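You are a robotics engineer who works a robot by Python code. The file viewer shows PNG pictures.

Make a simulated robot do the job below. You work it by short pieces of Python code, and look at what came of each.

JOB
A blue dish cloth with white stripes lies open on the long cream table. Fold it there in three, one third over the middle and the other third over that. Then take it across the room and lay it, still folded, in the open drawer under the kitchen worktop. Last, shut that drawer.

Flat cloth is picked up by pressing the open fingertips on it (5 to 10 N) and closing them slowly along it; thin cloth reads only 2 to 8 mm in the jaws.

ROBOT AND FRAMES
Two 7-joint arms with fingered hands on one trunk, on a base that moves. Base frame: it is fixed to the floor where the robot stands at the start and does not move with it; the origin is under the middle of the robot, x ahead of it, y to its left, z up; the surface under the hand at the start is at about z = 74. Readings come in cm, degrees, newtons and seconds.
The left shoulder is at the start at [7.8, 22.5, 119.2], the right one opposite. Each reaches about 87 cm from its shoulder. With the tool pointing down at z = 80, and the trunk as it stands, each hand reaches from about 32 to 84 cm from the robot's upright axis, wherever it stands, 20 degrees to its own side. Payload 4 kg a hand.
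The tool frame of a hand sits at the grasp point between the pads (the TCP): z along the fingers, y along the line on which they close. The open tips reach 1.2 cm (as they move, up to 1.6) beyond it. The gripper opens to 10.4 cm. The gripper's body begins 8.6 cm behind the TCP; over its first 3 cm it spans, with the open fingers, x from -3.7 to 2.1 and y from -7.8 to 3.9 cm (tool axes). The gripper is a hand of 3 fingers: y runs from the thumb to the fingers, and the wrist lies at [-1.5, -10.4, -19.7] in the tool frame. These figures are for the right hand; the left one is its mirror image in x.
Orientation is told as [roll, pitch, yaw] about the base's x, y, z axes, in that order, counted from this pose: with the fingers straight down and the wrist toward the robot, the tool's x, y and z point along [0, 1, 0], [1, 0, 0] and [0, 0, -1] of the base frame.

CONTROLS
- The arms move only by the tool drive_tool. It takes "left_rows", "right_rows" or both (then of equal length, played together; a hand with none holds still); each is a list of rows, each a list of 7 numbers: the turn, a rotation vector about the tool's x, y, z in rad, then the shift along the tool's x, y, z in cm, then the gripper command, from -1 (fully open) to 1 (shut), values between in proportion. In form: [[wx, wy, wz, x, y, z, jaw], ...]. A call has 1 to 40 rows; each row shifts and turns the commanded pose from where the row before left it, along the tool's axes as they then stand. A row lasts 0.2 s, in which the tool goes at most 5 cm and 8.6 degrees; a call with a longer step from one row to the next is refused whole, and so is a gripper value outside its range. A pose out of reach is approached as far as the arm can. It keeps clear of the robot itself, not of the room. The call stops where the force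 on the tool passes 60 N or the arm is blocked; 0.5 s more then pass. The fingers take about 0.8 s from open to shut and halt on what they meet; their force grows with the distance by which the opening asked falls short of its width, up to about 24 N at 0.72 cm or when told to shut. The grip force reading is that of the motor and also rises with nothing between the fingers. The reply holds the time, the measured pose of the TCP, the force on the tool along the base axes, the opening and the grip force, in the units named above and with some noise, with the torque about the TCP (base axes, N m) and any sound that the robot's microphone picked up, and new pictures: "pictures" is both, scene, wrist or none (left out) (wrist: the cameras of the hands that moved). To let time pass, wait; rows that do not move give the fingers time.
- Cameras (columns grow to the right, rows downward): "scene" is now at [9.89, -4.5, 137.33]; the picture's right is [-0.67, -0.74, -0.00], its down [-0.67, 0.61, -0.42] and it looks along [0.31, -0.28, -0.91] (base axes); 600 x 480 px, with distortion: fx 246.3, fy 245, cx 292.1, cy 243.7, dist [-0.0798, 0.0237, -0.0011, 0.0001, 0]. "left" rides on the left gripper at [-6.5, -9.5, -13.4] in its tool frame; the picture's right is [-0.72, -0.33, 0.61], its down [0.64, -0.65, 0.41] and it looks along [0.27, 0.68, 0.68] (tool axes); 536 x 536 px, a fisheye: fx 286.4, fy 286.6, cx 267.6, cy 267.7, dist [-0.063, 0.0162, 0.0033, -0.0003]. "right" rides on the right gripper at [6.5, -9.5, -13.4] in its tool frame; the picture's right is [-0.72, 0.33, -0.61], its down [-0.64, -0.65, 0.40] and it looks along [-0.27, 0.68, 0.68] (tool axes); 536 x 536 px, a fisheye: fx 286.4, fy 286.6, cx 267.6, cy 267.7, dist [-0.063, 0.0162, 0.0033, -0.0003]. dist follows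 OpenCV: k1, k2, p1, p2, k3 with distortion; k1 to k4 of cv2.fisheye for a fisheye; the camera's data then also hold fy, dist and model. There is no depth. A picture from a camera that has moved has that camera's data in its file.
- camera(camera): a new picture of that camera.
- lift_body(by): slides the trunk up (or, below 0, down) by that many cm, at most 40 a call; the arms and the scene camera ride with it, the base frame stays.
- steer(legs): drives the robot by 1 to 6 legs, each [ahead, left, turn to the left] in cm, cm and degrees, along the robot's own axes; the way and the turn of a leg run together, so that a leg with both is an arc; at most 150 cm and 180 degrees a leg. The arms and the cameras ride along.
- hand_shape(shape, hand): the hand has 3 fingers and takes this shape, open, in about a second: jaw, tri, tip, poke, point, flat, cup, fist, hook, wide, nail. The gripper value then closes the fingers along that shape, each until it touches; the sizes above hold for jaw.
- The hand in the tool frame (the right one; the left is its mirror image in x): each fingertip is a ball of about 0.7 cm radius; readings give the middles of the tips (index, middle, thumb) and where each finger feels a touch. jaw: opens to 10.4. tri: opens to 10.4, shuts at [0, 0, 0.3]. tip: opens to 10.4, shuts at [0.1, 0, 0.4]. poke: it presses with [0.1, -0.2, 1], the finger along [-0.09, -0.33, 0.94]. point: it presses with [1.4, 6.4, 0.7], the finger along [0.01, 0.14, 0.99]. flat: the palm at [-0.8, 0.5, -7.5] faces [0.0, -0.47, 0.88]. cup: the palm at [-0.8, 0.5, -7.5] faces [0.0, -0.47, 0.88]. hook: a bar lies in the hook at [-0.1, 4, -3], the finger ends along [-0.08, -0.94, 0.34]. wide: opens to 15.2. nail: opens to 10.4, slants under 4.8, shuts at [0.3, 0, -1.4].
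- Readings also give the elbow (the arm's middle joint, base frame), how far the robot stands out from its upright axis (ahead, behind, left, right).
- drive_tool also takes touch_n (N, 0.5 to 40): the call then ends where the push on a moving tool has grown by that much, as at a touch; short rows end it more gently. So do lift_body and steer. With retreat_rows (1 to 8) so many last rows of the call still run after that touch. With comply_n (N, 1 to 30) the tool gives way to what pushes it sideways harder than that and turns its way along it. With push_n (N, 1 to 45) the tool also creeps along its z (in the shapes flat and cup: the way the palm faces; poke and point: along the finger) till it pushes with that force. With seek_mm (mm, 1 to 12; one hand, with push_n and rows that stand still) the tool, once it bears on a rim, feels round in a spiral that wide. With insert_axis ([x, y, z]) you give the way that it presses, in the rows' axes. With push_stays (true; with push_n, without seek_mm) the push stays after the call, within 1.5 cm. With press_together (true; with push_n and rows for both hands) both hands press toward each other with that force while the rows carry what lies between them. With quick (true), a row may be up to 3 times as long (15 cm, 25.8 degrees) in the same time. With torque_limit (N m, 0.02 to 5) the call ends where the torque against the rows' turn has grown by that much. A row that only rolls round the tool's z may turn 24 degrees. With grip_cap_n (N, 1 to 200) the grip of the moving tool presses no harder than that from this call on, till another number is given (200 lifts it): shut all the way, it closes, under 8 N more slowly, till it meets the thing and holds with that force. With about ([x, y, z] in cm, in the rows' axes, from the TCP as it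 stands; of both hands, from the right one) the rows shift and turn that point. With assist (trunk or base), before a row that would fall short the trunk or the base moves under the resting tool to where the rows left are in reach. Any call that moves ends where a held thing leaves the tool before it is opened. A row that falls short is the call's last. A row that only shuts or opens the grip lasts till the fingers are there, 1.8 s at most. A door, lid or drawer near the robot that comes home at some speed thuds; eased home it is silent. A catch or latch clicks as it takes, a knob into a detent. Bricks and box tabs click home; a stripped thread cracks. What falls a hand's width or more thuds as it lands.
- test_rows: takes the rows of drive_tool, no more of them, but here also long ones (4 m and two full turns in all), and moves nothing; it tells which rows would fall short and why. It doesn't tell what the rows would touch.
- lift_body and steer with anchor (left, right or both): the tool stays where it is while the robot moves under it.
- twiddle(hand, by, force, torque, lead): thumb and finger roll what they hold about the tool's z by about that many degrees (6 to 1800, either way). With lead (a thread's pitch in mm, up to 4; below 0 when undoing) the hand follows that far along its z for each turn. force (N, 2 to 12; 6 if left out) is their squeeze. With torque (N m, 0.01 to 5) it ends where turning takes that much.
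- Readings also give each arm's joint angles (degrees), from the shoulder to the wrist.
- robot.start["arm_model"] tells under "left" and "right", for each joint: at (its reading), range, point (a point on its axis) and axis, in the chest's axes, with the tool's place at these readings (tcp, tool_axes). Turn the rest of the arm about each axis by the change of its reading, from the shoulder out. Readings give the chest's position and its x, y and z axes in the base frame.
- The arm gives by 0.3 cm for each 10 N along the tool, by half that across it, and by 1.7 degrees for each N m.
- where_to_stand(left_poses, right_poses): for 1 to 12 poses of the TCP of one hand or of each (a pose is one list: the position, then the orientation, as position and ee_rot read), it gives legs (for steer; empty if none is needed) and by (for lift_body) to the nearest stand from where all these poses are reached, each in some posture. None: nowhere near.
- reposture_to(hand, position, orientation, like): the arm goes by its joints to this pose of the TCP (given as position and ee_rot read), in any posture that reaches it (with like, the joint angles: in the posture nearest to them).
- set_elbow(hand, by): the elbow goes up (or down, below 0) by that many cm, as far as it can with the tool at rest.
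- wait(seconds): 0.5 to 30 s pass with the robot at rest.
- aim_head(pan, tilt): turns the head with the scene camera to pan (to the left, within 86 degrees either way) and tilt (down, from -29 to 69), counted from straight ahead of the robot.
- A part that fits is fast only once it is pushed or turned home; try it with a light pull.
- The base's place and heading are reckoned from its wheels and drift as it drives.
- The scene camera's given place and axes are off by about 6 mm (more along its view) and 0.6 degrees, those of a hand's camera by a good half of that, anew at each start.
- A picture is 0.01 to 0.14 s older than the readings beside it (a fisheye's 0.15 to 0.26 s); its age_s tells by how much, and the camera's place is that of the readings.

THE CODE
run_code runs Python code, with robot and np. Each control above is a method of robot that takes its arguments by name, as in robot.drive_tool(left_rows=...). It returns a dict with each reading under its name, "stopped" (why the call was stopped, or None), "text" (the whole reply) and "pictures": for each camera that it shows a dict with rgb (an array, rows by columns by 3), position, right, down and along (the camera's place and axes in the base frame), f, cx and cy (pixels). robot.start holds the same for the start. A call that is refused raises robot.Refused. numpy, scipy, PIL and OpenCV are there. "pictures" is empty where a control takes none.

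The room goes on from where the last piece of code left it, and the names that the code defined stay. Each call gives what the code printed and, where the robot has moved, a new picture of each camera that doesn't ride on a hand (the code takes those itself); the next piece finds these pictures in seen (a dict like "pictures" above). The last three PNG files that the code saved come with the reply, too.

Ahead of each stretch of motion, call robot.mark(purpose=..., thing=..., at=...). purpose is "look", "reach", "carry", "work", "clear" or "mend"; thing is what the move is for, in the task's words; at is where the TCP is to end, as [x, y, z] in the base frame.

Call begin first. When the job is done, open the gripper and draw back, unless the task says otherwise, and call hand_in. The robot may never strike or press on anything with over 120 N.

Request:
begin()

```text
The code runs in /workdir/runs/start0.
t: 0.0
left_position: [44.19, -1.83, 93.3]
left_ee_rot: [0.0, 0.1, 0.0]
left_force: [-0.6, -0.2, 0.0]
left_wrist_torque: [0.0, 0.0, -0.01]
left_opening: 10.36
left_grip_force: 0.0
left_shape: jaw
left_fingertips: [[-0.67, 5.76, 0.38], [1.07, 5.92, 0.44], [0.01, -5.81, 0.25]]
left_joint angles: [23.0, -0.6, -38.9, 125.1, -13.3, -115.1, 38.6]
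left_elbow: [21.8, 19.1, 90.26]
right_position: [40.85, -42.49, 93.86]
right_ee_rot: [0.0, 0.0, 0.1]
right_force: [-0.1, -0.1, -0.4]
right_wrist_torque: [-0.03, -0.01, 0.03]
right_opening: 10.36
right_grip_force: 0.1
right_shape: jaw
right_fingertips: [[0.58, 5.87, 0.36], [-1.09, 5.91, 0.37], [0.09, -5.86, 0.27]]
right_joint angles: [-24.8, 64.0, 25.3, 129.6, 59.9, -68.8, 20.3]
right_elbow: [-0.19, -51.61, 107.04]
trunk travel left (down, up): [-60.6, 33.4]
robot x, y, heading: [0.08, -0.43, -0.1]
stands out: [51.8, 30.6, 28.8, 59.1]
chest position: [0.11, -0.3, 119.02]
chest axes: [[1.0, 0.0, -0.0014], [0.0, 1.0, 0.002], [0.0014, -0.002, 1.0]]
head pan, tilt: [-42.0, 65.0]
at 0 s; pictures: scene
```

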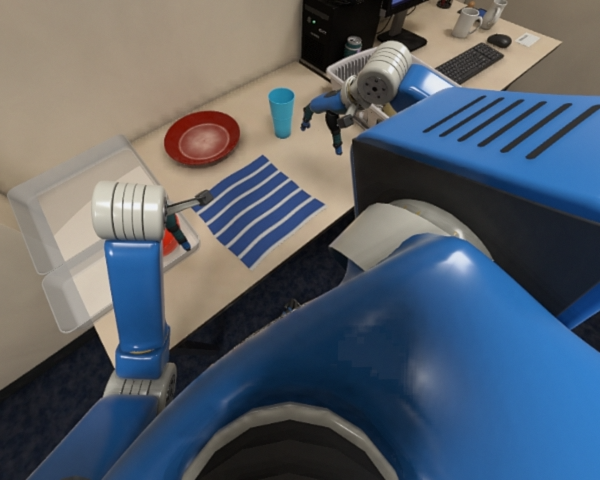

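```python
import cv2, json
from PIL import Image
print(robot.start.keys())
for k,v in robot.start.items():
    if k not in ('pictures','text'): print(k, v)
p=robot.start['pictures']['scene']
print({k:v for k,v in p.items() if k!='rgb'})
def save(p,name,s=1,crop=None):
    im=Image.fromarray(np.asarray(p['rgb'] if isinstance(p,dict) else p).astype(np.uint8))
    if crop: im=im.crop(crop)
    if s!=1: im=im.resize((int(im.width*s),int(im.height*s)),Image.LANCZOS)
    im.save(name)
save(p,'s0.png',2)
L=robot.camera(camera='left'); R=robot.camera(camera='right')
print(L.keys())
save(L['pictures']['left'],'l0.png',1.5); save(R['pictures']['right'],'r0.png',1.5)
print({k:v for k,v in L['pictures']['left'].items() if k!='rgb'})
```

```text
dict_keys(['stopped', 'text', 't', 'left_position', 'left_ee_rot', 'left_force', 'left_wrist_torque', 'left_opening', 'left_grip_force', 'left_shape', 'left_fingertips', 'left_joint angles', 'left_elbow', 'right_position', 'right_ee_rot', 'right_force', 'right_wrist_torque', 'right_opening', 'right_grip_force', 'right_shape', 'right_fingertips', 'right_joint angles', 'right_elbow', 'trunk travel left (down, up)', 'robot x, y, heading', 'stands out', 'chest position', 'chest axes', 'head pan, tilt', 'pictures', 'arm_model'])
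stopped None
t 0.0
left_position [44.19, -1.83, 93.3]
left_ee_rot [0.0, 0.1, 0.0]
left_force [-0.6, -0.2, 0.0]
left_wrist_torque [0.0, 0.0, -0.01]
left_opening 10.36
left_grip_force 0.0
left_shape jaw
left_fingertips [[-0.67, 5.76, 0.38], [1.07, 5.92, 0.44], [0.01, -5.81, 0.25]]
left_joint angles [23.0, -0.6, -38.9, 125.1, -13.3, -115.1, 38.6]
left_elbow [21.8, 19.1, 90.26]
right_position [40.85, -42.49, 93.86]
right_ee_rot [0.0, 0.0, 0.1]
right_force [-0.1, -0.1, -0.4]
right_wrist_torque [-0.03, -0.01, 0.03]
right_opening 10.36
right_grip_force 0.1
right_shape jaw
right_fingertips [[0.58, 5.87, 0.36], [-1.09, 5.91, 0.37], [0.09, -5.86, 0.27]]
right_joint angles [-24.8, 64.0, 25.3, 129.6, 59.9, -68.8, 20.3]
right_elbow [-0.19, -51.61, 107.04]
trunk travel left (down, up) [-60.6, 33.4]
robot x, y, heading [0.08, -0.43, -0.1]
stands out [51.8, 30.6, 28.8, 59.1]
chest position [0.11, -0.3, 119.02]
chest axes [[1.0, 0.0, -0.0014], [0.0, 1.0, 0.002], [0.0014, -0.002, 1.0]]
head pan, tilt [-42.0, 65.0]
arm_model {'left': {'at': [23.04, -0.62, -38.95, 125.14, -13.3, -115.11, 38.64], 'range': [[-66.0, 170.0], [-23.0, 147.0], [-147.0, 147.0], [2.0, 144.0], [-164.0, 164.0], [-115.0, 115.0], [-172.0, 172.0]], 'point': [[6.83, 15.74, 0.07], [7.64, 22.69, 0.21], [11.23, 22.35, -8.69], [21.53, 19.42, -28.59], [26.7, 12.34, -22.52], [33.41, 0.08, -5.83], [36.73, 0.07, -10.22]], 'axis': [[0.0004, -0.9559, -0.2936], [0.9197, -0.1149, 0.3755], [-0.374, 0.0352, 0.9268], [-0.6712, -0.6998, -0.2443], [-0.3081, 0.5632, -0.7668], [-0.4981, -0.7821, -0.3743], [-0.6032, 0.0025, 0.7976]], 'slides': [False, False, False, False, False, False, False], 'tcp': [43.89, -1.49, -25.54], 'tool_axes': [[0.0001, 1.0, -0.003], [1.0, -0.0001, 0.0017], [0.0017, -0.003, -1.0]]}, 'right': {'at': [-24.75, 64.03,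 25.32, 129.57, 59.87, -68.8, 20.27], 'range': [[-66.0, 170.0], [-23.0, 147.0], [-147.0, 147.0], [2.0, 144.0], [-164.0, 164.0], [-115.0, 115.0], [-172.0, 172.0]], 'point': [[6.83, -15.26, 0.13], [5.96, -22.21, 0.32], [3.22, -30.66, -3.29], [-0.33, -51.33, -11.74], [10.2, -50.63, -10.17], [30.13, -43.57, -5.0], [33.44, -43.59, -9.38]], 'axis': [[-0.0004, -0.9547, 0.2974], [-0.9087, 0.1245, 0.3984], [-0.2858, -0.8812, -0.3765], [-0.1136, -0.359, 0.9264], [0.9155, 0.3243, 0.2379], [0.2767, -0.9371, 0.2126], [0.6032, -0.0028, -0.7976]], 'slides': [False, False, False, False, False, False, False], 'tcp': [40.6, -42.14, -24.71], 'tool_axes': [[-0.0005, 1.0, -0.0039], [1.0, 0.0005, 0.0017], [0.0018, -0.0039, -1.0]]}}
{'position': array([  9.89,  -4.5 , 137.33]), 'right': array([-6.690e-01, -7.432e-01, -5.000e-04]), 'down': array([-0.6739,  0.607 , -0.4212]), 'along': array([ 0.3134, -0.2815, -0.907 ]), 'f': 246.3, 'cx': 292.1, 'cy': 243.7, 'fy': 245.0, 'dist': array([-0.0798,  0.0237, -0.0011,  0.0001,  0.    ]), 'model': 'radial', 'age_s': 0.088}
dict_keys(['stopped', 'text', 'taken', 'pictures'])
{'position': array([ 34.75,  -8.51, 106.64]), 'right': array([-0.3277, -0.7193, -0.6125]), 'down': array([-0.6533,  0.6409, -0.4031]), 'along': array([ 0.6824,  0.2681, -0.6801]), 'f': 286.4, 'cx': 267.6, 'cy': 267.7, 'fy': 286.6, 'dist': array([-0.063 ,  0.0162,  0.0033, -0.0003]), 'model': 'fisheye', 'age_s': 0.191}
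at 0 s; pictures: s0.png, l0.png, r0.png
```

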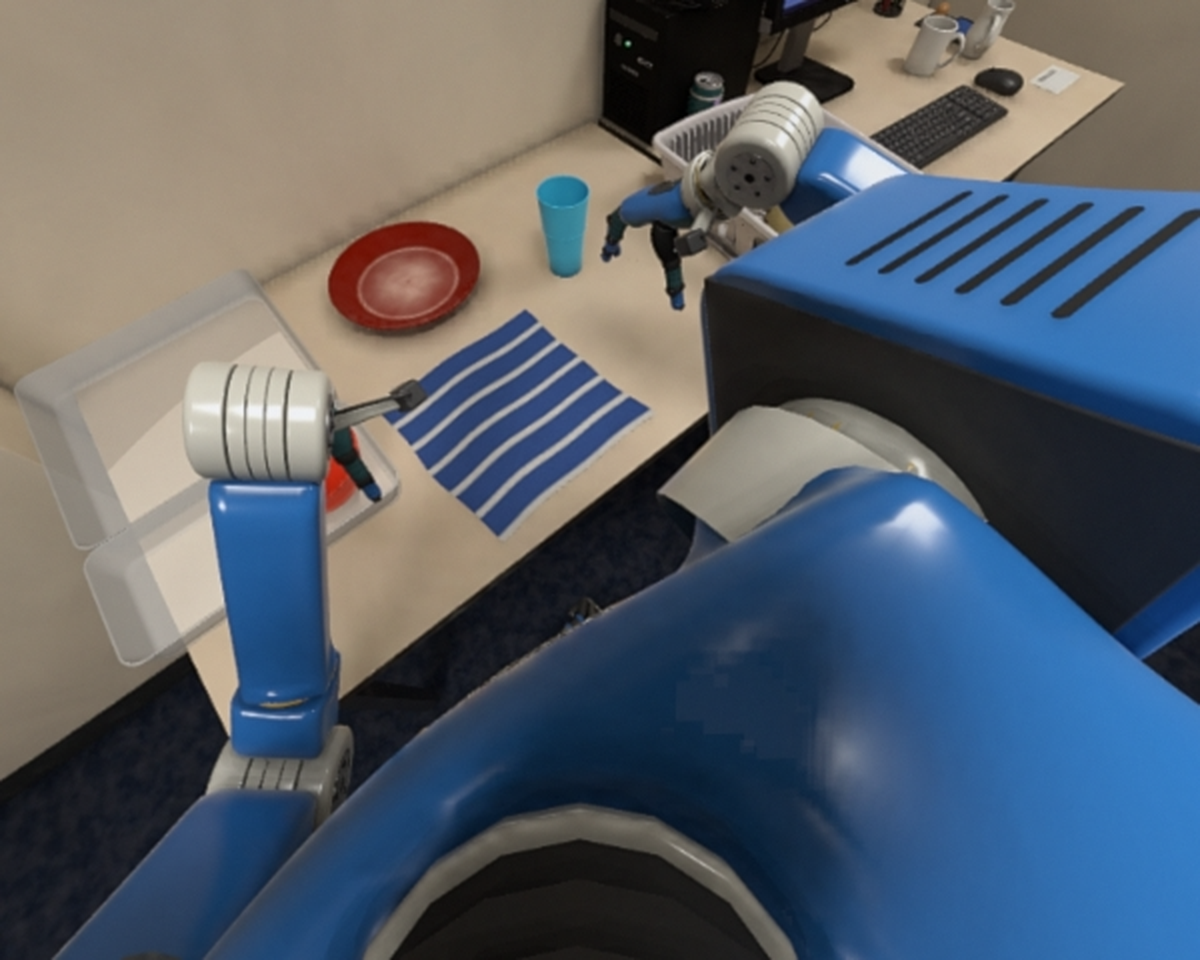

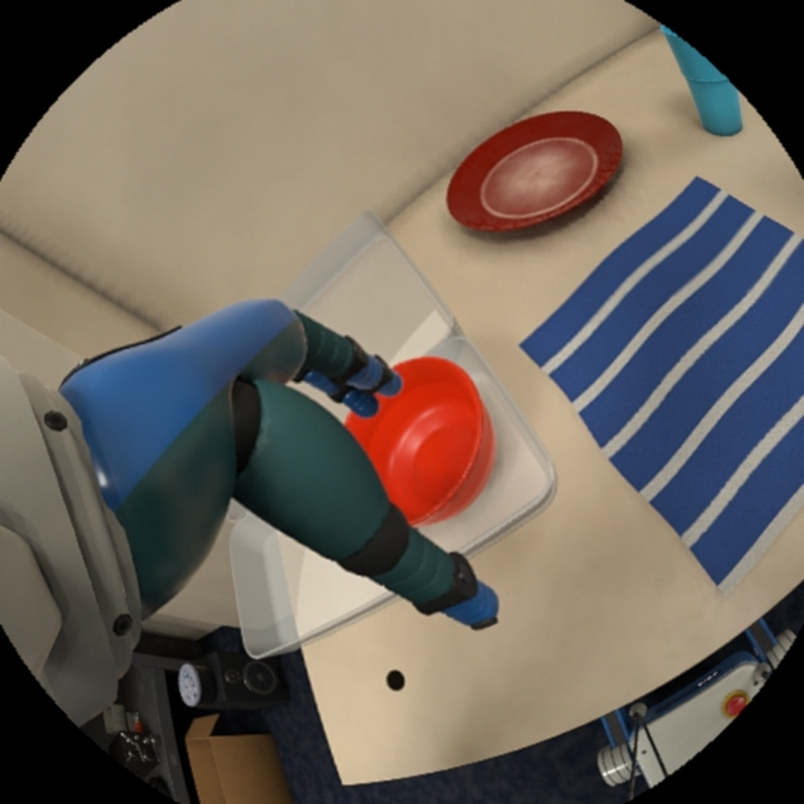

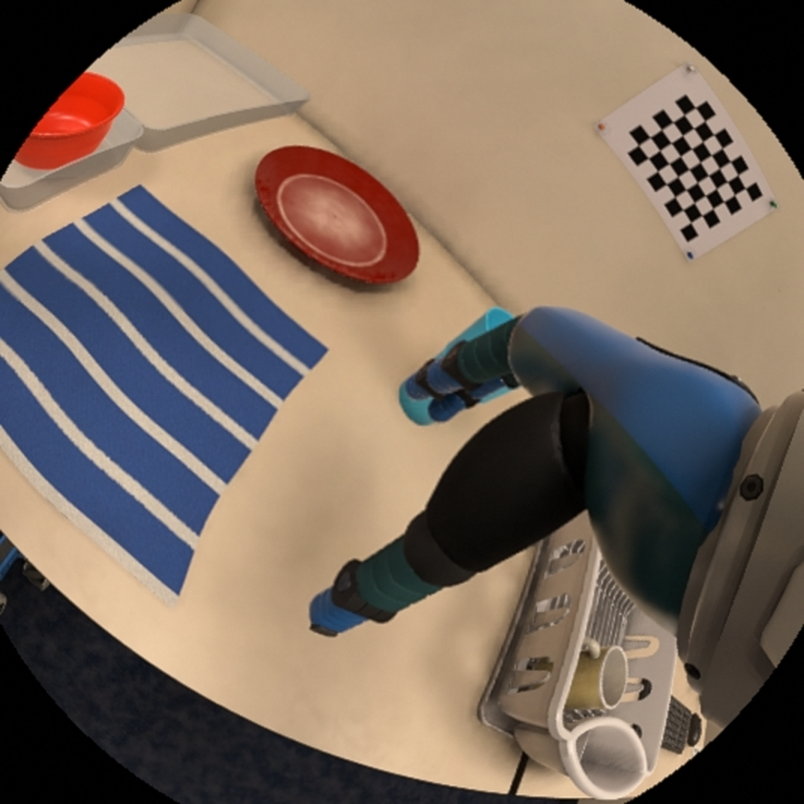

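```python
from scipy.spatial.transform import Rotation as Rot
def proj(p,P):
    P=np.atleast_2d(np.asarray(P,float)); d=P-np.asarray(p['position'])
    x=d@np.asarray(p['right']); y=d@np.asarray(p['down']); z=d@np.asarray(p['along'])
    D=np.asarray(p['dist'])
    if p['model']=='fisheye':
        r=np.hypot(x,y)+1e-9; th=np.arctan2(r,z)
        td=th*(1+D[0]*th**2+D[1]*th**4+D[2]*th**6+D[3]*th**8)
        u=td*x/r; v=td*y/r
        bad=th>1.3
    else:
        bad=z<1e-3
        z=np.where(bad,1e-3,z)
        a=x/z;b=y/z;r2=a*a+b*b
        k=1+D[0]*r2+D[1]*r2**2+D[4]*r2**3
        u=a*k+2*D[2]*a*b+D[3]*(r2+2*a*a); v=b*k+D[2]*(r2+2*b*b)+2*D[3]*a*b
        bad=bad|(r2>4)
    o=np.stack([u*p['f']+p['cx'],v*p['fy']+p['cy']],1); o[bad]=-1e4
    return o
def ray(p,uv):
    K=np.array([[p['f'],0,p['cx']],[0,p['fy'],p['cy']],[0,0,1.]])
    q=np.array(uv,float).reshape(1,1,2)
    if p['model']=='fisheye':
        a=(uv[0]-p['cx'])/p['f']; b=(uv[1]-p['cy'])/p['fy']; td=np.hypot(a,b)+1e-12; th=td; D=p['dist']
        for i in range(30): th=td/(1+D[0]*th**2+D[1]*th**4+D[2]*th**6+D[3]*th**8)
        n=np.array([np.sin(th)*a/td,np.sin(th)*b/td,np.cos(th)])
    else:
        w=cv2.undistortPointsIter(q,K,np.asarray(p['dist'],float),None,None,(3,60,1e-9)).ravel(); n=np.array([w[0],w[1],1.])
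    d=n[0]*np.asarray(p['right'])+n[1]*np.asarray(p['down'])+n[2]*np.asarray(p['along'])
    return np.asarray(p['position'],float),d/np.linalg.norm(d)
def onz(p,uv,z):
    o,d=ray(p,uv); return o+d*(z-o[2])/d[2]
def tri(obs):
    A=np.zeros((3,3));b=np.zeros(3);rs=[]
    for p,uv in obs:
        o,d=ray(p,uv);M=np.eye(3)-np.outer(d,d);A+=M;b+=M@o;rs.append((o,M))
    X=np.linalg.solve(A,b); return X,[round(float(np.linalg.norm(M@(X-o))),2) for o,M in rs]
def top(p,z,xr,yr,s=16,grid=5,marks=()):
    # picture up = +x, picture left = +y
    xs=np.arange(xr[1],xr[0],-1/s); ys=np.arange(yr[1],yr[0],-1/s)
    X,Y=np.meshgrid(xs,ys,indexing='ij')
    uv=proj(p,np.stack([X.ravel(),Y.ravel(),np.full(X.size,z)],1)).astype(np.float32)
    im=cv2.remap(np.ascontiguousarray(p['rgb']).astype(np.uint8),uv[:,0].reshape(X.shape),uv[:,1].reshape(X.shape),cv2.INTER_CUBIC)
    if grid:
        ov=im.copy()
        for x in np.arange(np.ceil(xr[0]/grid)*grid,xr[1],grid):
            r=int((xr[1]-x)*s); cv2.line(ov,(0,r),(im.shape[1],r),(0,255,0),1); cv2.putText(im,str(int(x)),(2,r-2),0,0.45,(0,0,0),1); cv2.putText(ov,str(int(x)),(2,r-2),0,0.45,(0,0,0),1)
        for y in np.arange(np.ceil(yr[0]/grid)*grid,yr[1],grid):
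            c=int((yr[1]-y)*s); cv2.line(ov,(c,0),(c,im.shape[0]),(0,255,0),1); cv2.putText(im,str(int(y)),(c+2,12),0,0.45,(0,0,0),1); cv2.putText(ov,str(int(y)),(c+2,12),0,0.45,(0,0,0),1)
        im=cv2.addWeighted(im,0.7,ov,0.3,0)
    for m in marks: cv2.circle(im,(int((yr[1]-m[1])*s),int((xr[1]-m[0])*s)),4,(255,0,0),1)
    return im
S0=p; L0=L['pictures']['left']; R0=R['pictures']['right']
for n,q in (('ts',S0),('tl',L0),('tr',R0)):
    save(top(q,74,(20,75),(-50,10)),n+'.png')
print(tri([(S0,(527/2,310/2)),(L0,(697/1.5,177/1.5)),(R0,(328/1.5,350/1.5))]))
print(tri([(S0,(651/2,412/2)),(R0,(176/1.5,604/1.5))]))
print(tri([(S0,(503/2,540/2)),(L0,(722/1.5,594/1.5))]))
print(tri([(R0,(141/1.5,185/1.5)),(L0,(520/1.5,346/1.5))]))
```

```text
(array([ 62.45090595, -38.87555492,  74.91289353]), [0.28, 0.27, 0.02])
(array([ 33.72187756, -39.98526002,  75.0237459 ]), [0.4, 0.4])
(array([ 32.72819311, -10.47816594,  75.45704081]), [0.08, 0.08])
(array([61.44619835, -9.47720653, 75.31720167]), [0.21, 0.21])
at 0 s; pictures: ts.png, tl.png, tr.png
```

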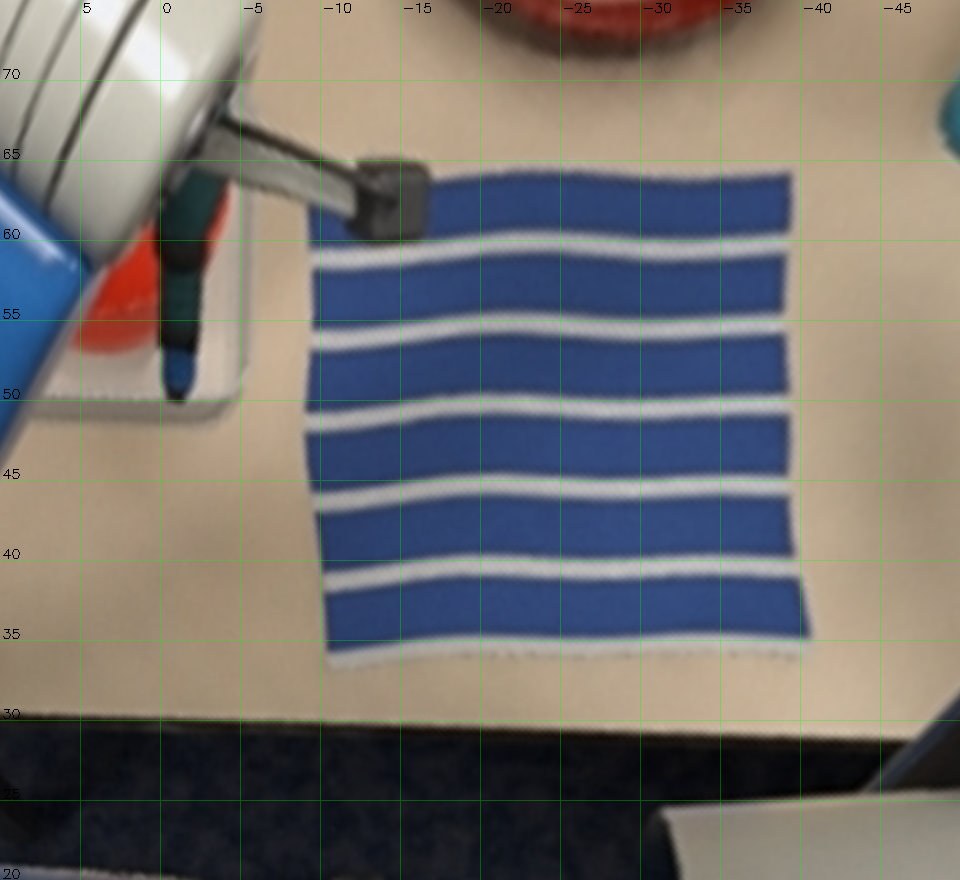

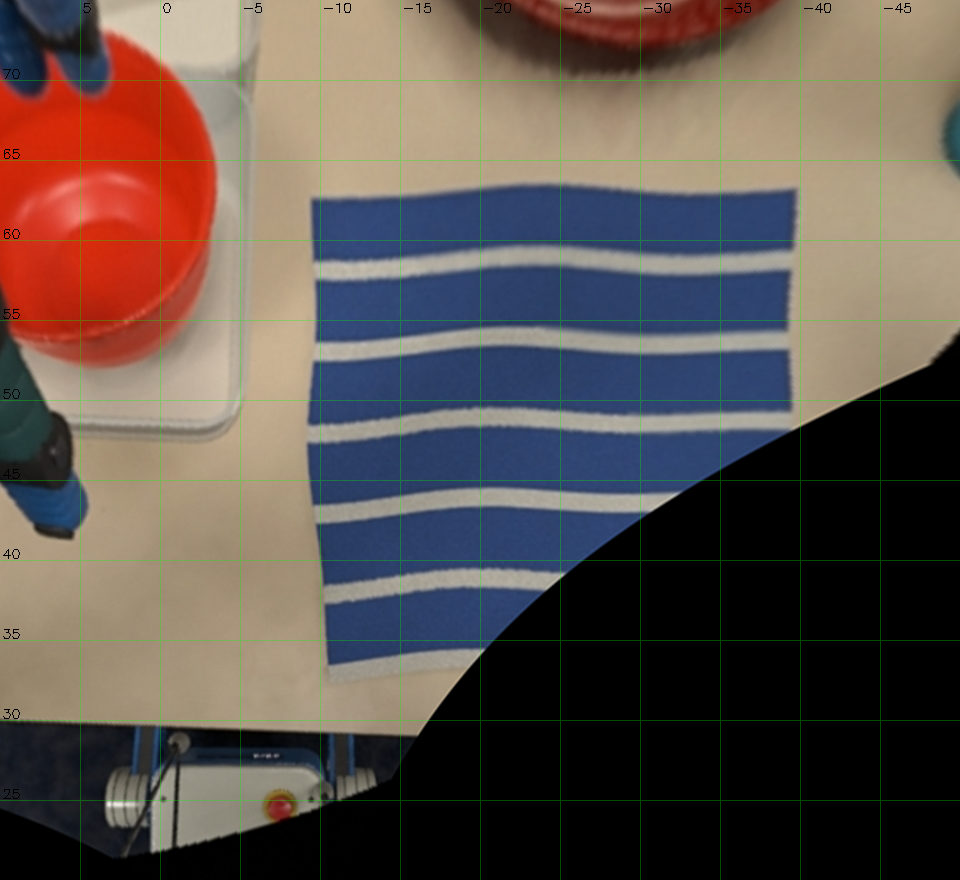

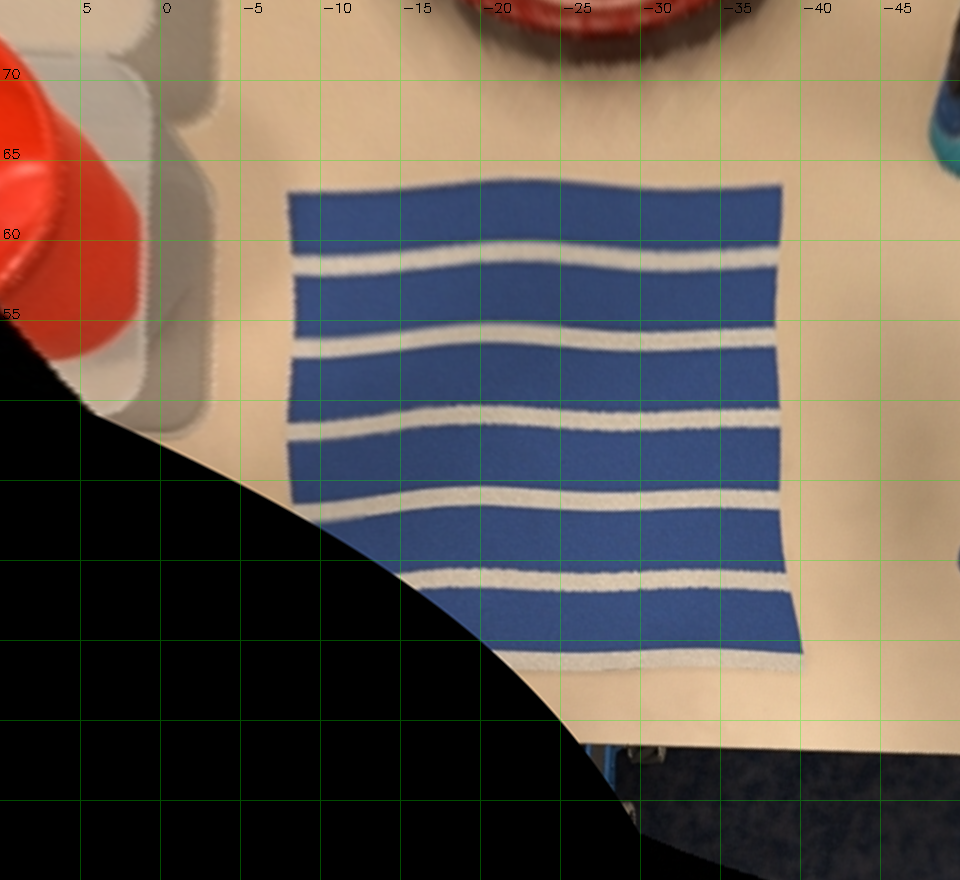

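```python
robot.mark(purpose="look",thing="open drawer under the kitchen worktop",at=[44.2,-1.8,93.3])
r=robot.aim_head(pan=-86,tilt=25); A1=r['pictures']['scene']; save(A1,'a1.png',2); print(r['text'])
```

```text
t: 1.5
left_position: [44.16, -1.82, 93.31]
left_ee_rot: [0.0, 0.1, 0.0]
left_force: [0.5, 0.1, -0.3]
left_wrist_torque: [-0.03, 0.0, -0.02]
left_opening: 10.36
left_grip_force: 0.0
left_shape: jaw
left_fingertips: [[-0.67, 5.76, 0.38], [1.07, 5.92, 0.44], [0.01, -5.81, 0.25]]
left_joint angles: [23.1, -0.6, -38.9, 125.1, -13.3, -115.2, 38.6]
left_elbow: [21.8, 19.1, 90.26]
right_position: [40.88, -42.53, 93.89]
right_ee_rot: [0.1, 0.0, 0.1]
right_force: [0.0, 0.2, 0.4]
right_wrist_torque: [-0.01, 0.0, -0.02]
right_opening: 10.36
right_grip_force: 0.1
right_shape: jaw
right_fingertips: [[0.58, 5.87, 0.36], [-1.09, 5.91, 0.37], [0.09, -5.86, 0.27]]
right_joint angles: [-24.7, 64.1, 25.3, 129.5, 60.0, -68.8, 20.2]
right_elbow: [-0.1, -51.57, 107.34]
trunk travel left (down, up): [-60.6, 33.4]
robot x, y, heading: [0.08, -0.43, -0.1]
stands out: [51.7, 30.6, 28.8, 59.2]
chest position: [0.11, -0.3, 119.02]
chest axes: [[1.0, 0.0, -0.0014], [0.0, 1.0, 0.002], [0.0014, -0.002, 1.0]]
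head pan, tilt: [-86.0, 25.0]
at 2 s; pictures: scene, a1.png
```

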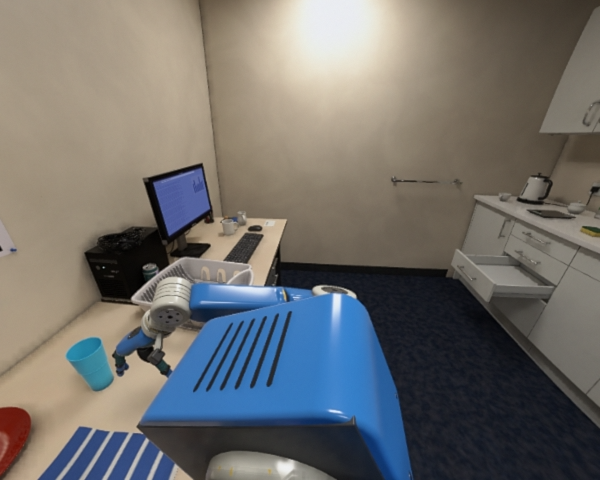

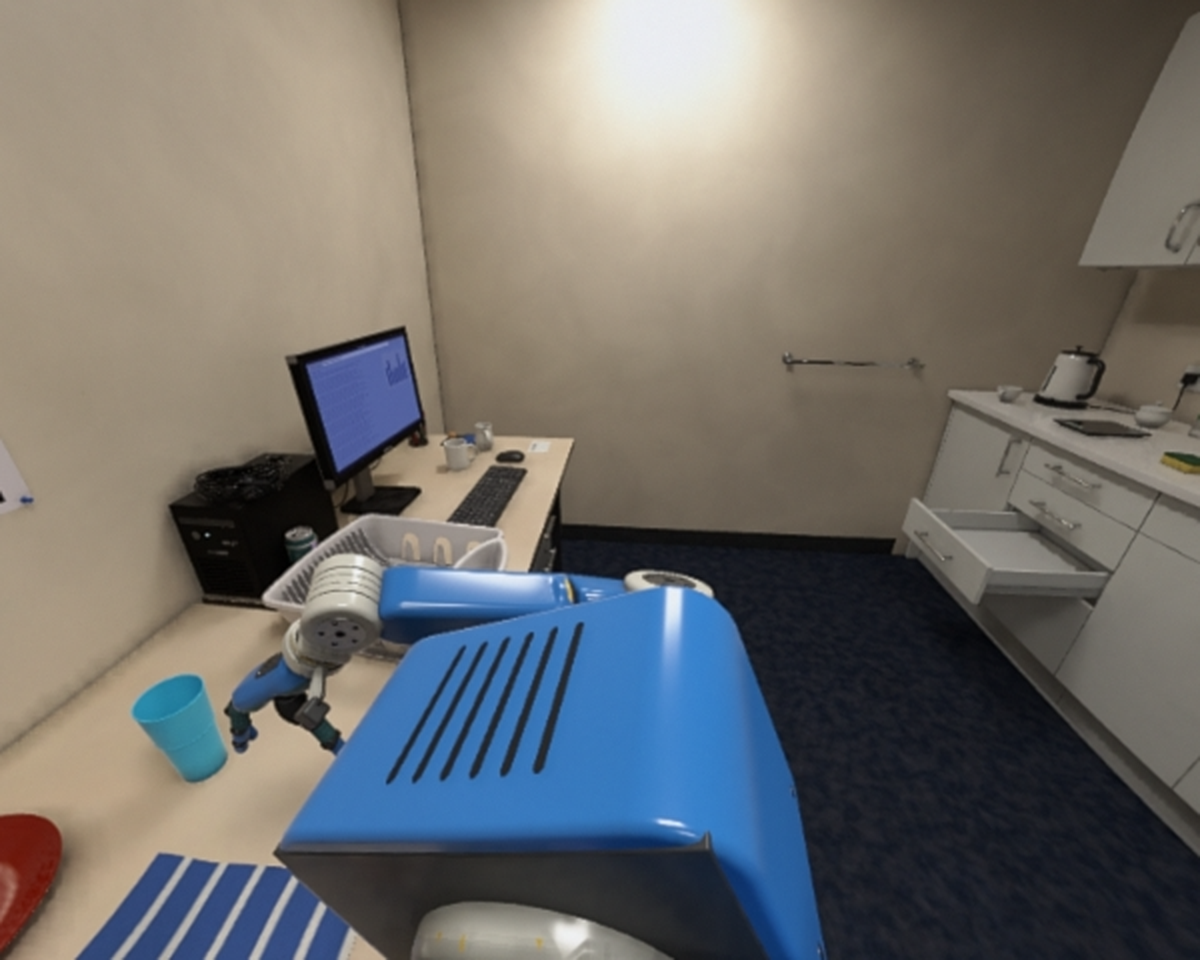

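```python
save(A1,'a1c.png',6,(430,170,600,380))
for n,uv in (('floor plinth1',(1200,868)),('floor plinth2',(1050,722)),('wall floor',(890,556)),('wall floor2',(565,540))):
    print(n,onz(A1,(uv[0]/2,uv[1]/2),0))
for z in (86,90):
  for n,uv in (('worktop corner',(950,392)),('worktop2',(1200,500))):
    print(n,onz(A1,(uv[0]/2,uv[1]/2),z))
for z in (45,50,55,60):
  print(z,[onz(A1,(uv[0]/2,uv[1]/2),z).round(1) for uv in ((912,498),(990,568),(1112,573),(1020,513))])
```

```text
floor plinth1 [-151.10616706  -89.21918338    0.        ]
floor plinth2 [-149.12310077 -132.14663192    0.        ]
wall floor [-143.89730574 -239.0561379     0.        ]
wall floor2 [  32.92404978 -244.78913353    0.        ]
worktop corner [-161.61589442 -258.56304451   86.        ]
worktop2 [-156.23986596 -135.33043964   86.        ]
worktop corner [-149.8967484  -241.17259186   90.        ]
worktop2 [-144.89686327 -126.56217379   90.        ]
45 [array([-132.1, -218.3,   45. ]), array([-130.4, -160.7,   45. ]), array([-173.8, -159.6,   45. ]), array([-174.3, -205.9,   45. ])]
50 [array([-125. , -207.7,   50. ]), array([-123.5, -153. ,   50. ]), array([-164.6, -152. ,   50. ]), array([-165.1, -195.9,   50. ])]
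55 [array([-118. , -197.1,   55. ]), array([-116.5, -145.3,   55. ]), array([-155.5, -144.4,   55. ]), array([-155.9, -185.9,   55. ])]
60 [array([-111. , -186.5,   60. ]), array([-109.6, -137.7,   60. ]), array([-146.3, -136.8,   60. ]), array([-146.7, -175.9,   60. ])]
at 2 s; pictures: a1c.png
```

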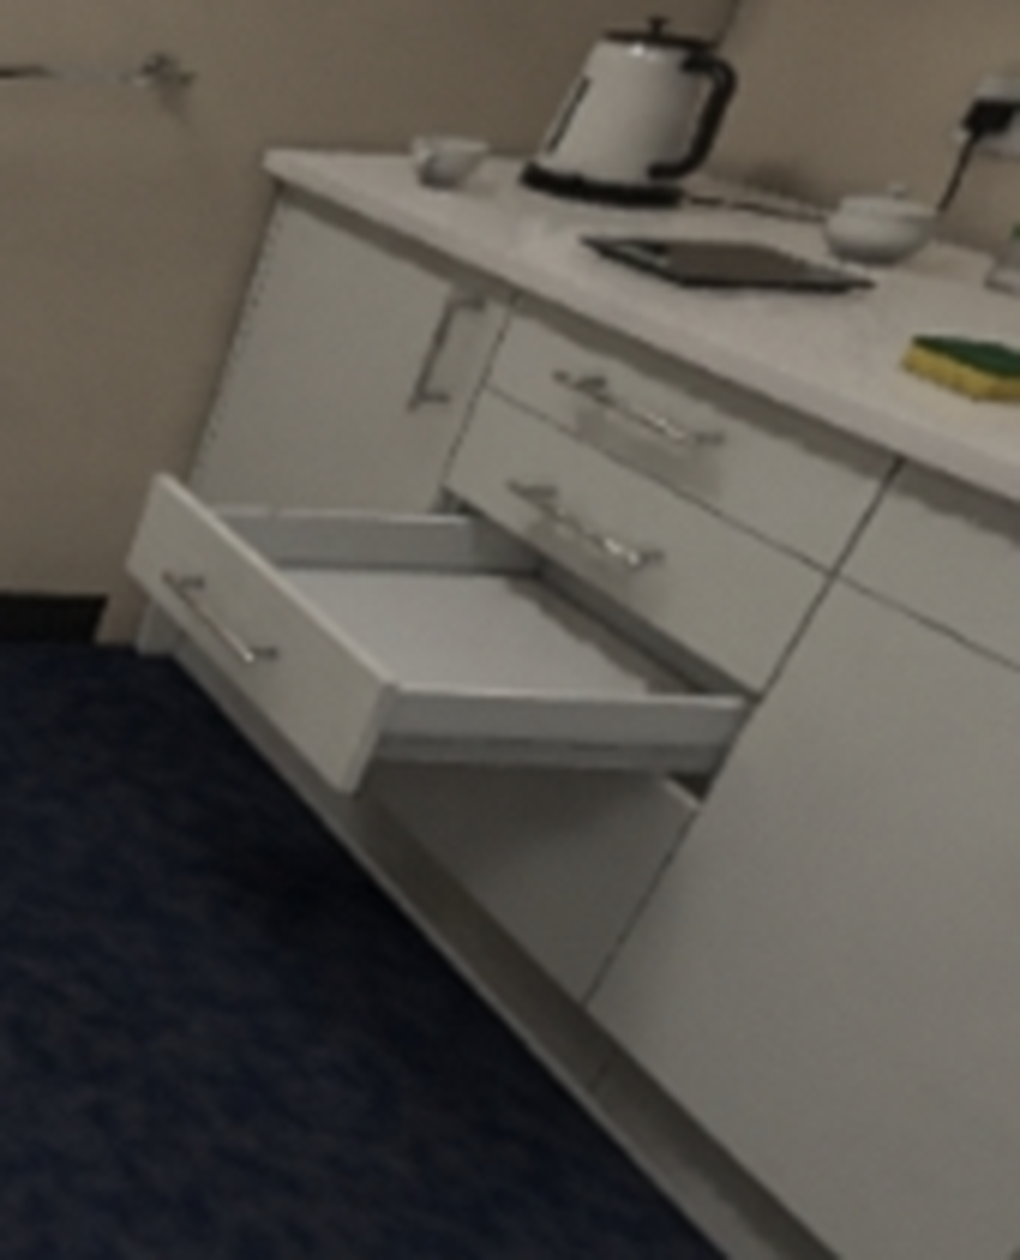

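```python
R00=np.array([[0,1,0],[1,0,0],[0,0,-1.]]).T
def RM(rpy): return Rot.from_euler('xyz',rpy,degrees=True).as_matrix()@R00
def brief(r):
    print('stopped:',r['stopped'],'t',r['t'])
    for h in ('left','right'):
        print(h,r[h+'_position'],r[h+'_ee_rot'],'F',r[h+'_force'],'open',r[h+'_opening'],'grip',r[h+'_grip_force'],'q',r[h+'_joint angles'],'elb',r[h+'_elbow'])
    print('base',r['robot x, y, heading'],'chest',r['chest position'],'out',r['stands out'])
    ex=[l for l in r['text'].split('\n') if not l.startswith(('t:','left_position','left_ee','left_force','left_wrist','left_open','left_grip','left_shape','left_joint','left_elbow','right_position','right_ee','right_force','right_wrist','right_open','right_grip','right_shape','right_joint','right_elbow','trunk travel','robot x','stands out','chest','head pan'))]
    print('\n'.join(ex))
robot.mark(purpose="reach",thing="blue dish cloth",at=[35,-13,80])
r=robot.aim_head(pan=0,tilt=55)
r=robot.steer(legs=[[-8,-24,0]],anchor='both'); brief(r)
S1=r['pictures']['scene']; save(S1,'s1.png',2); save(top(S1,74.7,(20,75),(-55,5)),'ts.png')
print({k:v for k,v in S1.items() if k!='rgb'})
```

```text
stopped: None t 9.1
left [44.15, -2.16, 93.25] [0.0, 0.1, -0.1] F [0.1, 0.6, 0.3] open 10.36 grip 0.0 q [16.8, 18.3, -1.7, 125.9, 14.5, -103.5, 16.0] elb [11.75, 7.41, 90.99]
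right [40.71, -42.73, 93.98] [0.0, 0.0, 0.0] F [-1.4, 0.1, 0.8] open 10.36 grip 0.1 q [25.2, 49.0, -25.8, 133.2, 32.5, -95.7, 53.1] elb [14.03, -68.97, 100.97]
base [-8.35, -24.52, -0.2] chest [-7.89, -24.25, 118.85] out [59.7, 33.8, 38.2, 52.4]
left_fingertips: [[-0.67, 5.76, 0.38], [1.07, 5.92, 0.44], [0.01, -5.81, 0.25]]
right_fingertips: [[0.58, 5.87, 0.36], [-1.09, 5.91, 0.37], [0.09, -5.86, 0.27]]
{'position': array([  4.79, -24.36, 138.55]), 'right': array([-7.e-04, -1.e+00, -4.e-04]), 'down': array([-8.195e-01,  8.000e-04, -5.731e-01]), 'along': array([ 5.731e-01, -1.000e-04, -8.195e-01]), 'f': 246.3, 'cx': 292.1, 'cy': 243.7, 'fy': 245.0, 'dist': array([-0.0798,  0.0237, -0.0011,  0.0001,  0.    ]), 'model': 'radial', 'age_s': 0.106}
at 9 s; pictures: scene, s1.png, ts.png
```

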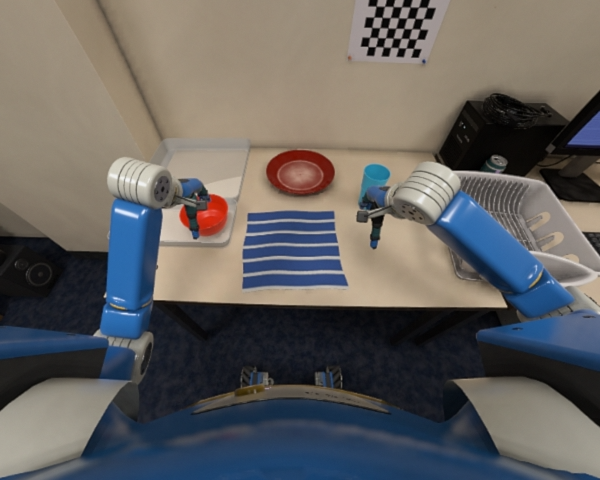

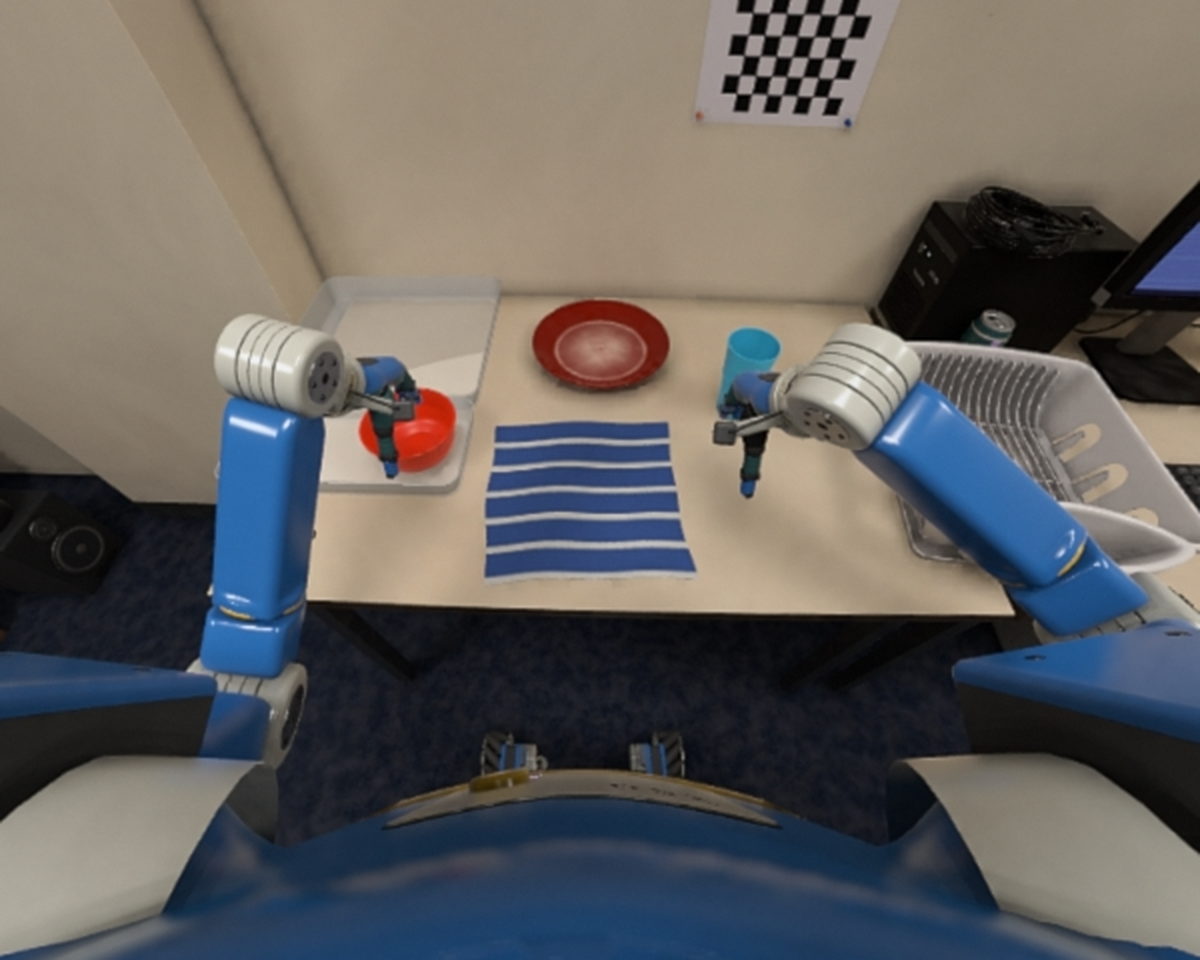

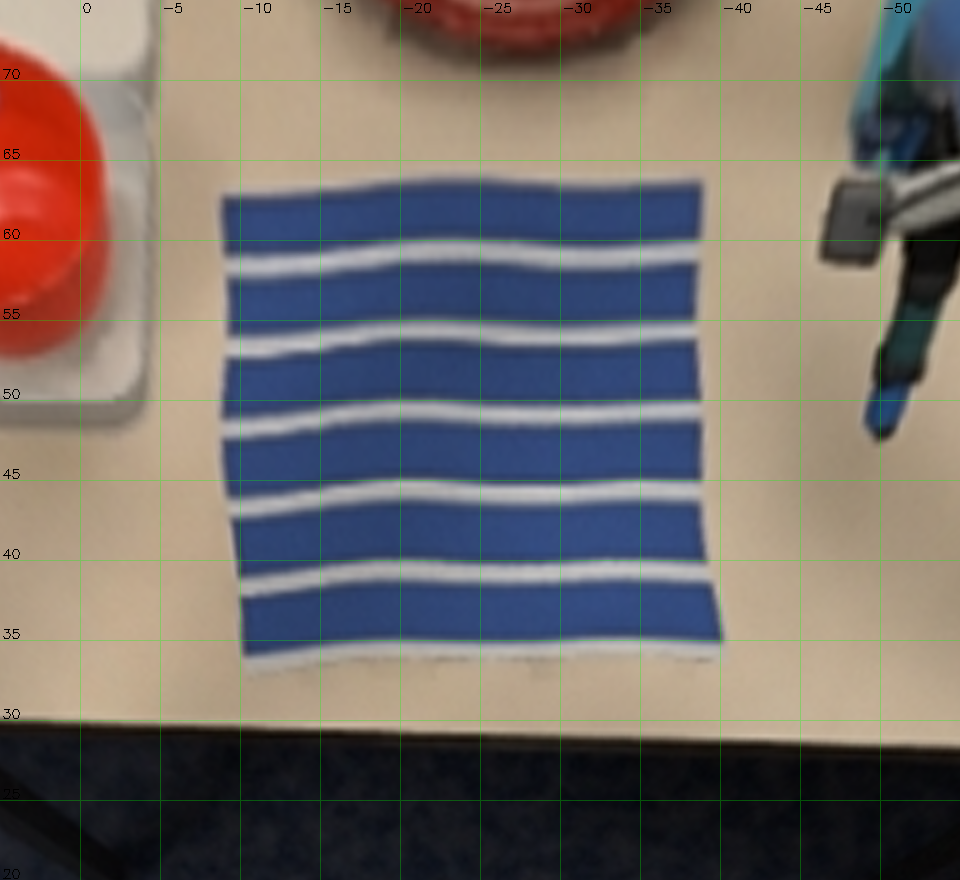

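```python
from scipy.spatial.transform import Slerp
ST={'r':r}
def cur(h):
    r=ST['r']; return np.array(r[h+'_position'],float),RM(r[h+'_ee_rot'])
def J(w): return float(np.clip(1-2*w/10.4,-1,1))
def rows_from(p0,R0_,poses):
    out=[];p,Rr=np.array(p0,float),R0_
    for (q,Q,j) in poses:
        q=np.array(q,float)
        out.append([*map(float,Rot.from_matrix(Rr.T@Q).as_rotvec()),*map(float,Rr.T@(q-p)),float(j)]); p,Rr=q,Q
    return out
from scipy.interpolate import PchipInterpolator, CubicSpline
def path(p0,Ra,j0,wps,n,ease=True):
    # wps: list of (pos, rpy or matrix, jaw); smooth path in n rows
    P=[np.array(p0,float)]+[np.array(w[0],float) for w in wps]
    Rs=[Ra]+[RM(w[1]) if np.ndim(w[1])==1 else w[1] for w in wps]
    Js=[j0]+[w[2] for w in wps]
    d=[max(np.linalg.norm(P[i+1]-P[i]),np.degrees(Rot.from_matrix(Rs[i].T@Rs[i+1]).magnitude())*0.4,0.3) for i in range(len(P)-1)]
    s=np.r_[0,np.cumsum(d)];s/=s[-1]
    f=PchipInterpolator(s,np.array(P)); sl=Slerp(s,Rot.from_matrix(np.array(Rs)))
    t=np.arange(1,n+1)/n
    if ease: t=0.5*t+0.5*(0.5-0.5*np.cos(np.pi*t))
    t=np.clip(t,0,1)
    return [(f(u),sl(u).as_matrix(),float(np.interp(u,s,Js))) for u in t]
JAW={'left':-1.,'right':-1.}
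def mk(h,wps,n,ease=True,hold=0):
    p,Ra=cur(h); ps=path(p,Ra,JAW[h],wps,n,ease); ps+= [ps[-1]]*hold
    return rows_from(p,Ra,ps)
def drive(l=None,r_=None,**kw):
    a={}
    if l is not None: a['left_rows']=l
    if r_ is not None: a['right_rows']=r_
    r=robot.drive_tool(**a,**kw); ST['r']=r
    if l is not None: JAW['left']=l[-1][6]
    if r_ is not None: JAW['right']=r_[-1][6]
    brief(r); return r
def test(wl,wr):
    a={}
    for h,w in (('left',wl),('right',wr)):
        if w is None: continue
        p,Ra=cur(h); a[h+'_rows']=rows_from(p,Ra,[(x[0],RM(x[1]),x[2]) for x in w])
    t=robot.test_rows(**a); print(t['text'])
for tilt in (30,45,60):
    def w(y): return [([36,y,79],[0,0,0],0),([36,y,75.5],[0,0,0],0),([38,y,82],[0,tilt*.2,0],0),([43,y,85],[0,tilt*.5,0],0),([49,y,82],[0,tilt*.9,0],0),([52,y,77],[0,tilt,0],0),([52,y,84],[0,tilt*.5,0],0),([60,y,79],[0,0,0],0),([60,y,75.5],[0,0,0],0),([53,y,85],[0,-tilt*.5,0],0),([44,y,77.5],[0,-tilt,0],0)]
    print(tilt, RM([0,tilt,0])[:,2].round(2)); test(w(-13),w(-36.5))
```

```text
30 [-0.5   0.   -0.87]
every row is in reach
left fingertips at the last pose, as now bent (base frame): [[49.1, -13.5, 80.2], [49.2, -11.8, 80.2], [38.9, -12.9, 74.5]]
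right fingertips at the last pose, as now bent (base frame): [[49.2, -35.9, 80.2], [49.3, -37.6, 80.2], [39.0, -36.5, 74.5]]
45 [-0.71  0.   -0.71]
every row is in reach
left fingertips at the last pose, as now bent (base frame): [[48.2, -13.5, 81.5], [48.4, -11.8, 81.5], [39.9, -12.9, 73.3]]
right fingertips at the last pose, as now bent (base frame): [[48.3, -35.9, 81.5], [48.4, -37.6, 81.5], [40.0, -36.5, 73.3]]
60 [-0.87  0.   -0.5 ]
left hand would fall short: row 6, 7 (row 6: the arm is stretched; short by 3.2 cm and 3.0 degrees; another posture of the arm reaches the last pose; with assist the robot looks for a place from which the rows are in reach)
right hand would fall short: row 6, 7 (row 6: the arm is stretched; short by 3.2 cm and 3.0 degrees; another posture of the arm reaches the last pose; with assist the robot looks for a place from which the rows are in reach)
left fingertips at the last pose, as now bent (base frame): [[47.1, -13.5, 82.4], [47.2, -11.8, 82.5], [41.2, -12.9, 72.3]]
right fingertips at the last pose, as now bent (base frame): [[47.2, -35.9, 82.4], [47.3, -37.6, 82.5], [41.2, -36.5, 72.3]]
at 9 s; pictures: scene
```

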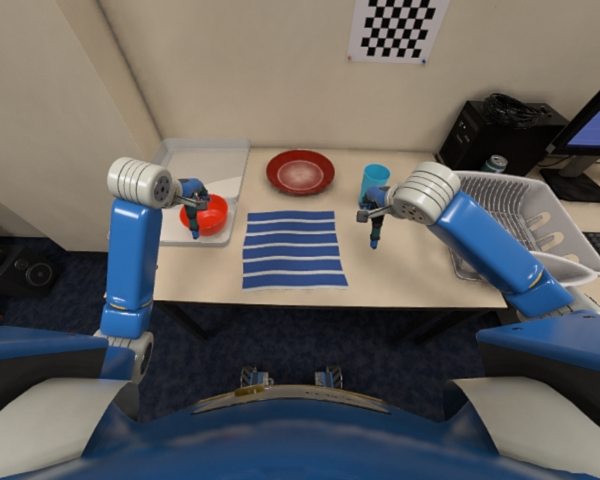

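```python
robot.mark(purpose="reach",thing="blue dish cloth, near edge",at=[36,-13.2,75.8])
l=mk('left',[([38.5,-10,85],[0,0,0],0.0),([36,-13.2,78.5],[0,0,0],J(3.6))],9)
rr=mk('right',[([37.5,-38.5,85],[0,0,0],0.0),([36.4,-36.8,78.5],[0,0,0],J(3.6))],9)
r=drive(l,rr,pictures='both')
def tips(h,r=None):
    r=r or ST['r']; return np.array(r[h+'_position'])+np.array(r[h+'_fingertips'])@RM(r[h+'_ee_rot']).T
print(tips('left').round(1),tips('right').round(1))
P=r['pictures']; PA=P
def both(P,name,s=1.3):
    save(np.hstack([P['left']['rgb'],P['right']['rgb']]),name,s)
both(P,'w.png')
save(np.hstack([top(P['left'],74.7,(25,66),(-45,-5),marks=list(tips('left'))+list(tips('right'))),top(P['right'],74.7,(25,66),(-45,-5),marks=list(tips('left'))+list(tips('right')))]),'t.png')
```

```text
stopped: None t 12.0
left [35.99, -13.12, 78.69] [0.0, 0.1, -0.1] F [0.3, -0.6, -0.1] open 3.72 grip 0.1 q [-4.0, 12.0, -26.7, 125.0, -8.2, -83.3, 27.9] elb [-0.62, 3.65, 87.44]
right [36.39, -36.79, 78.65] [0.0, 0.0, 0.0] F [-0.3, 0.6, 0.3] open 3.62 grip 0.1 q [14.2, 40.1, -45.9, 125.8, 6.2, -82.7, 60.2] elb [8.91, -65.53, 94.67]
base [-8.35, -24.51, -0.2] chest [-7.93, -24.24, 118.8] out [50.6, 33.9, 34.5, 48.8]
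left_fingertips: [[-0.58, 2.4, 0.47], [1.09, 2.48, 0.28], [-0.01, -2.56, 0.14]]
right_fingertips: [[0.57, 2.51, 0.42], [-1.19, 2.53, 0.3], [-0.02, -2.56, 0.26]]
left joints allow a turn about the tool's z of: [250.0, -40.0]
right joints allow a turn about the tool's z of: [70.0, -250.0]
[[ 38.4 -13.7  78.2]
 [ 38.5 -12.   78.4]
 [ 33.4 -13.1  78.6]] [[ 38.9 -36.2  78.2]
 [ 38.9 -38.   78.4]
 [ 33.8 -36.8  78.4]]
at 12 s; pictures: scene, w.png, t.png
```

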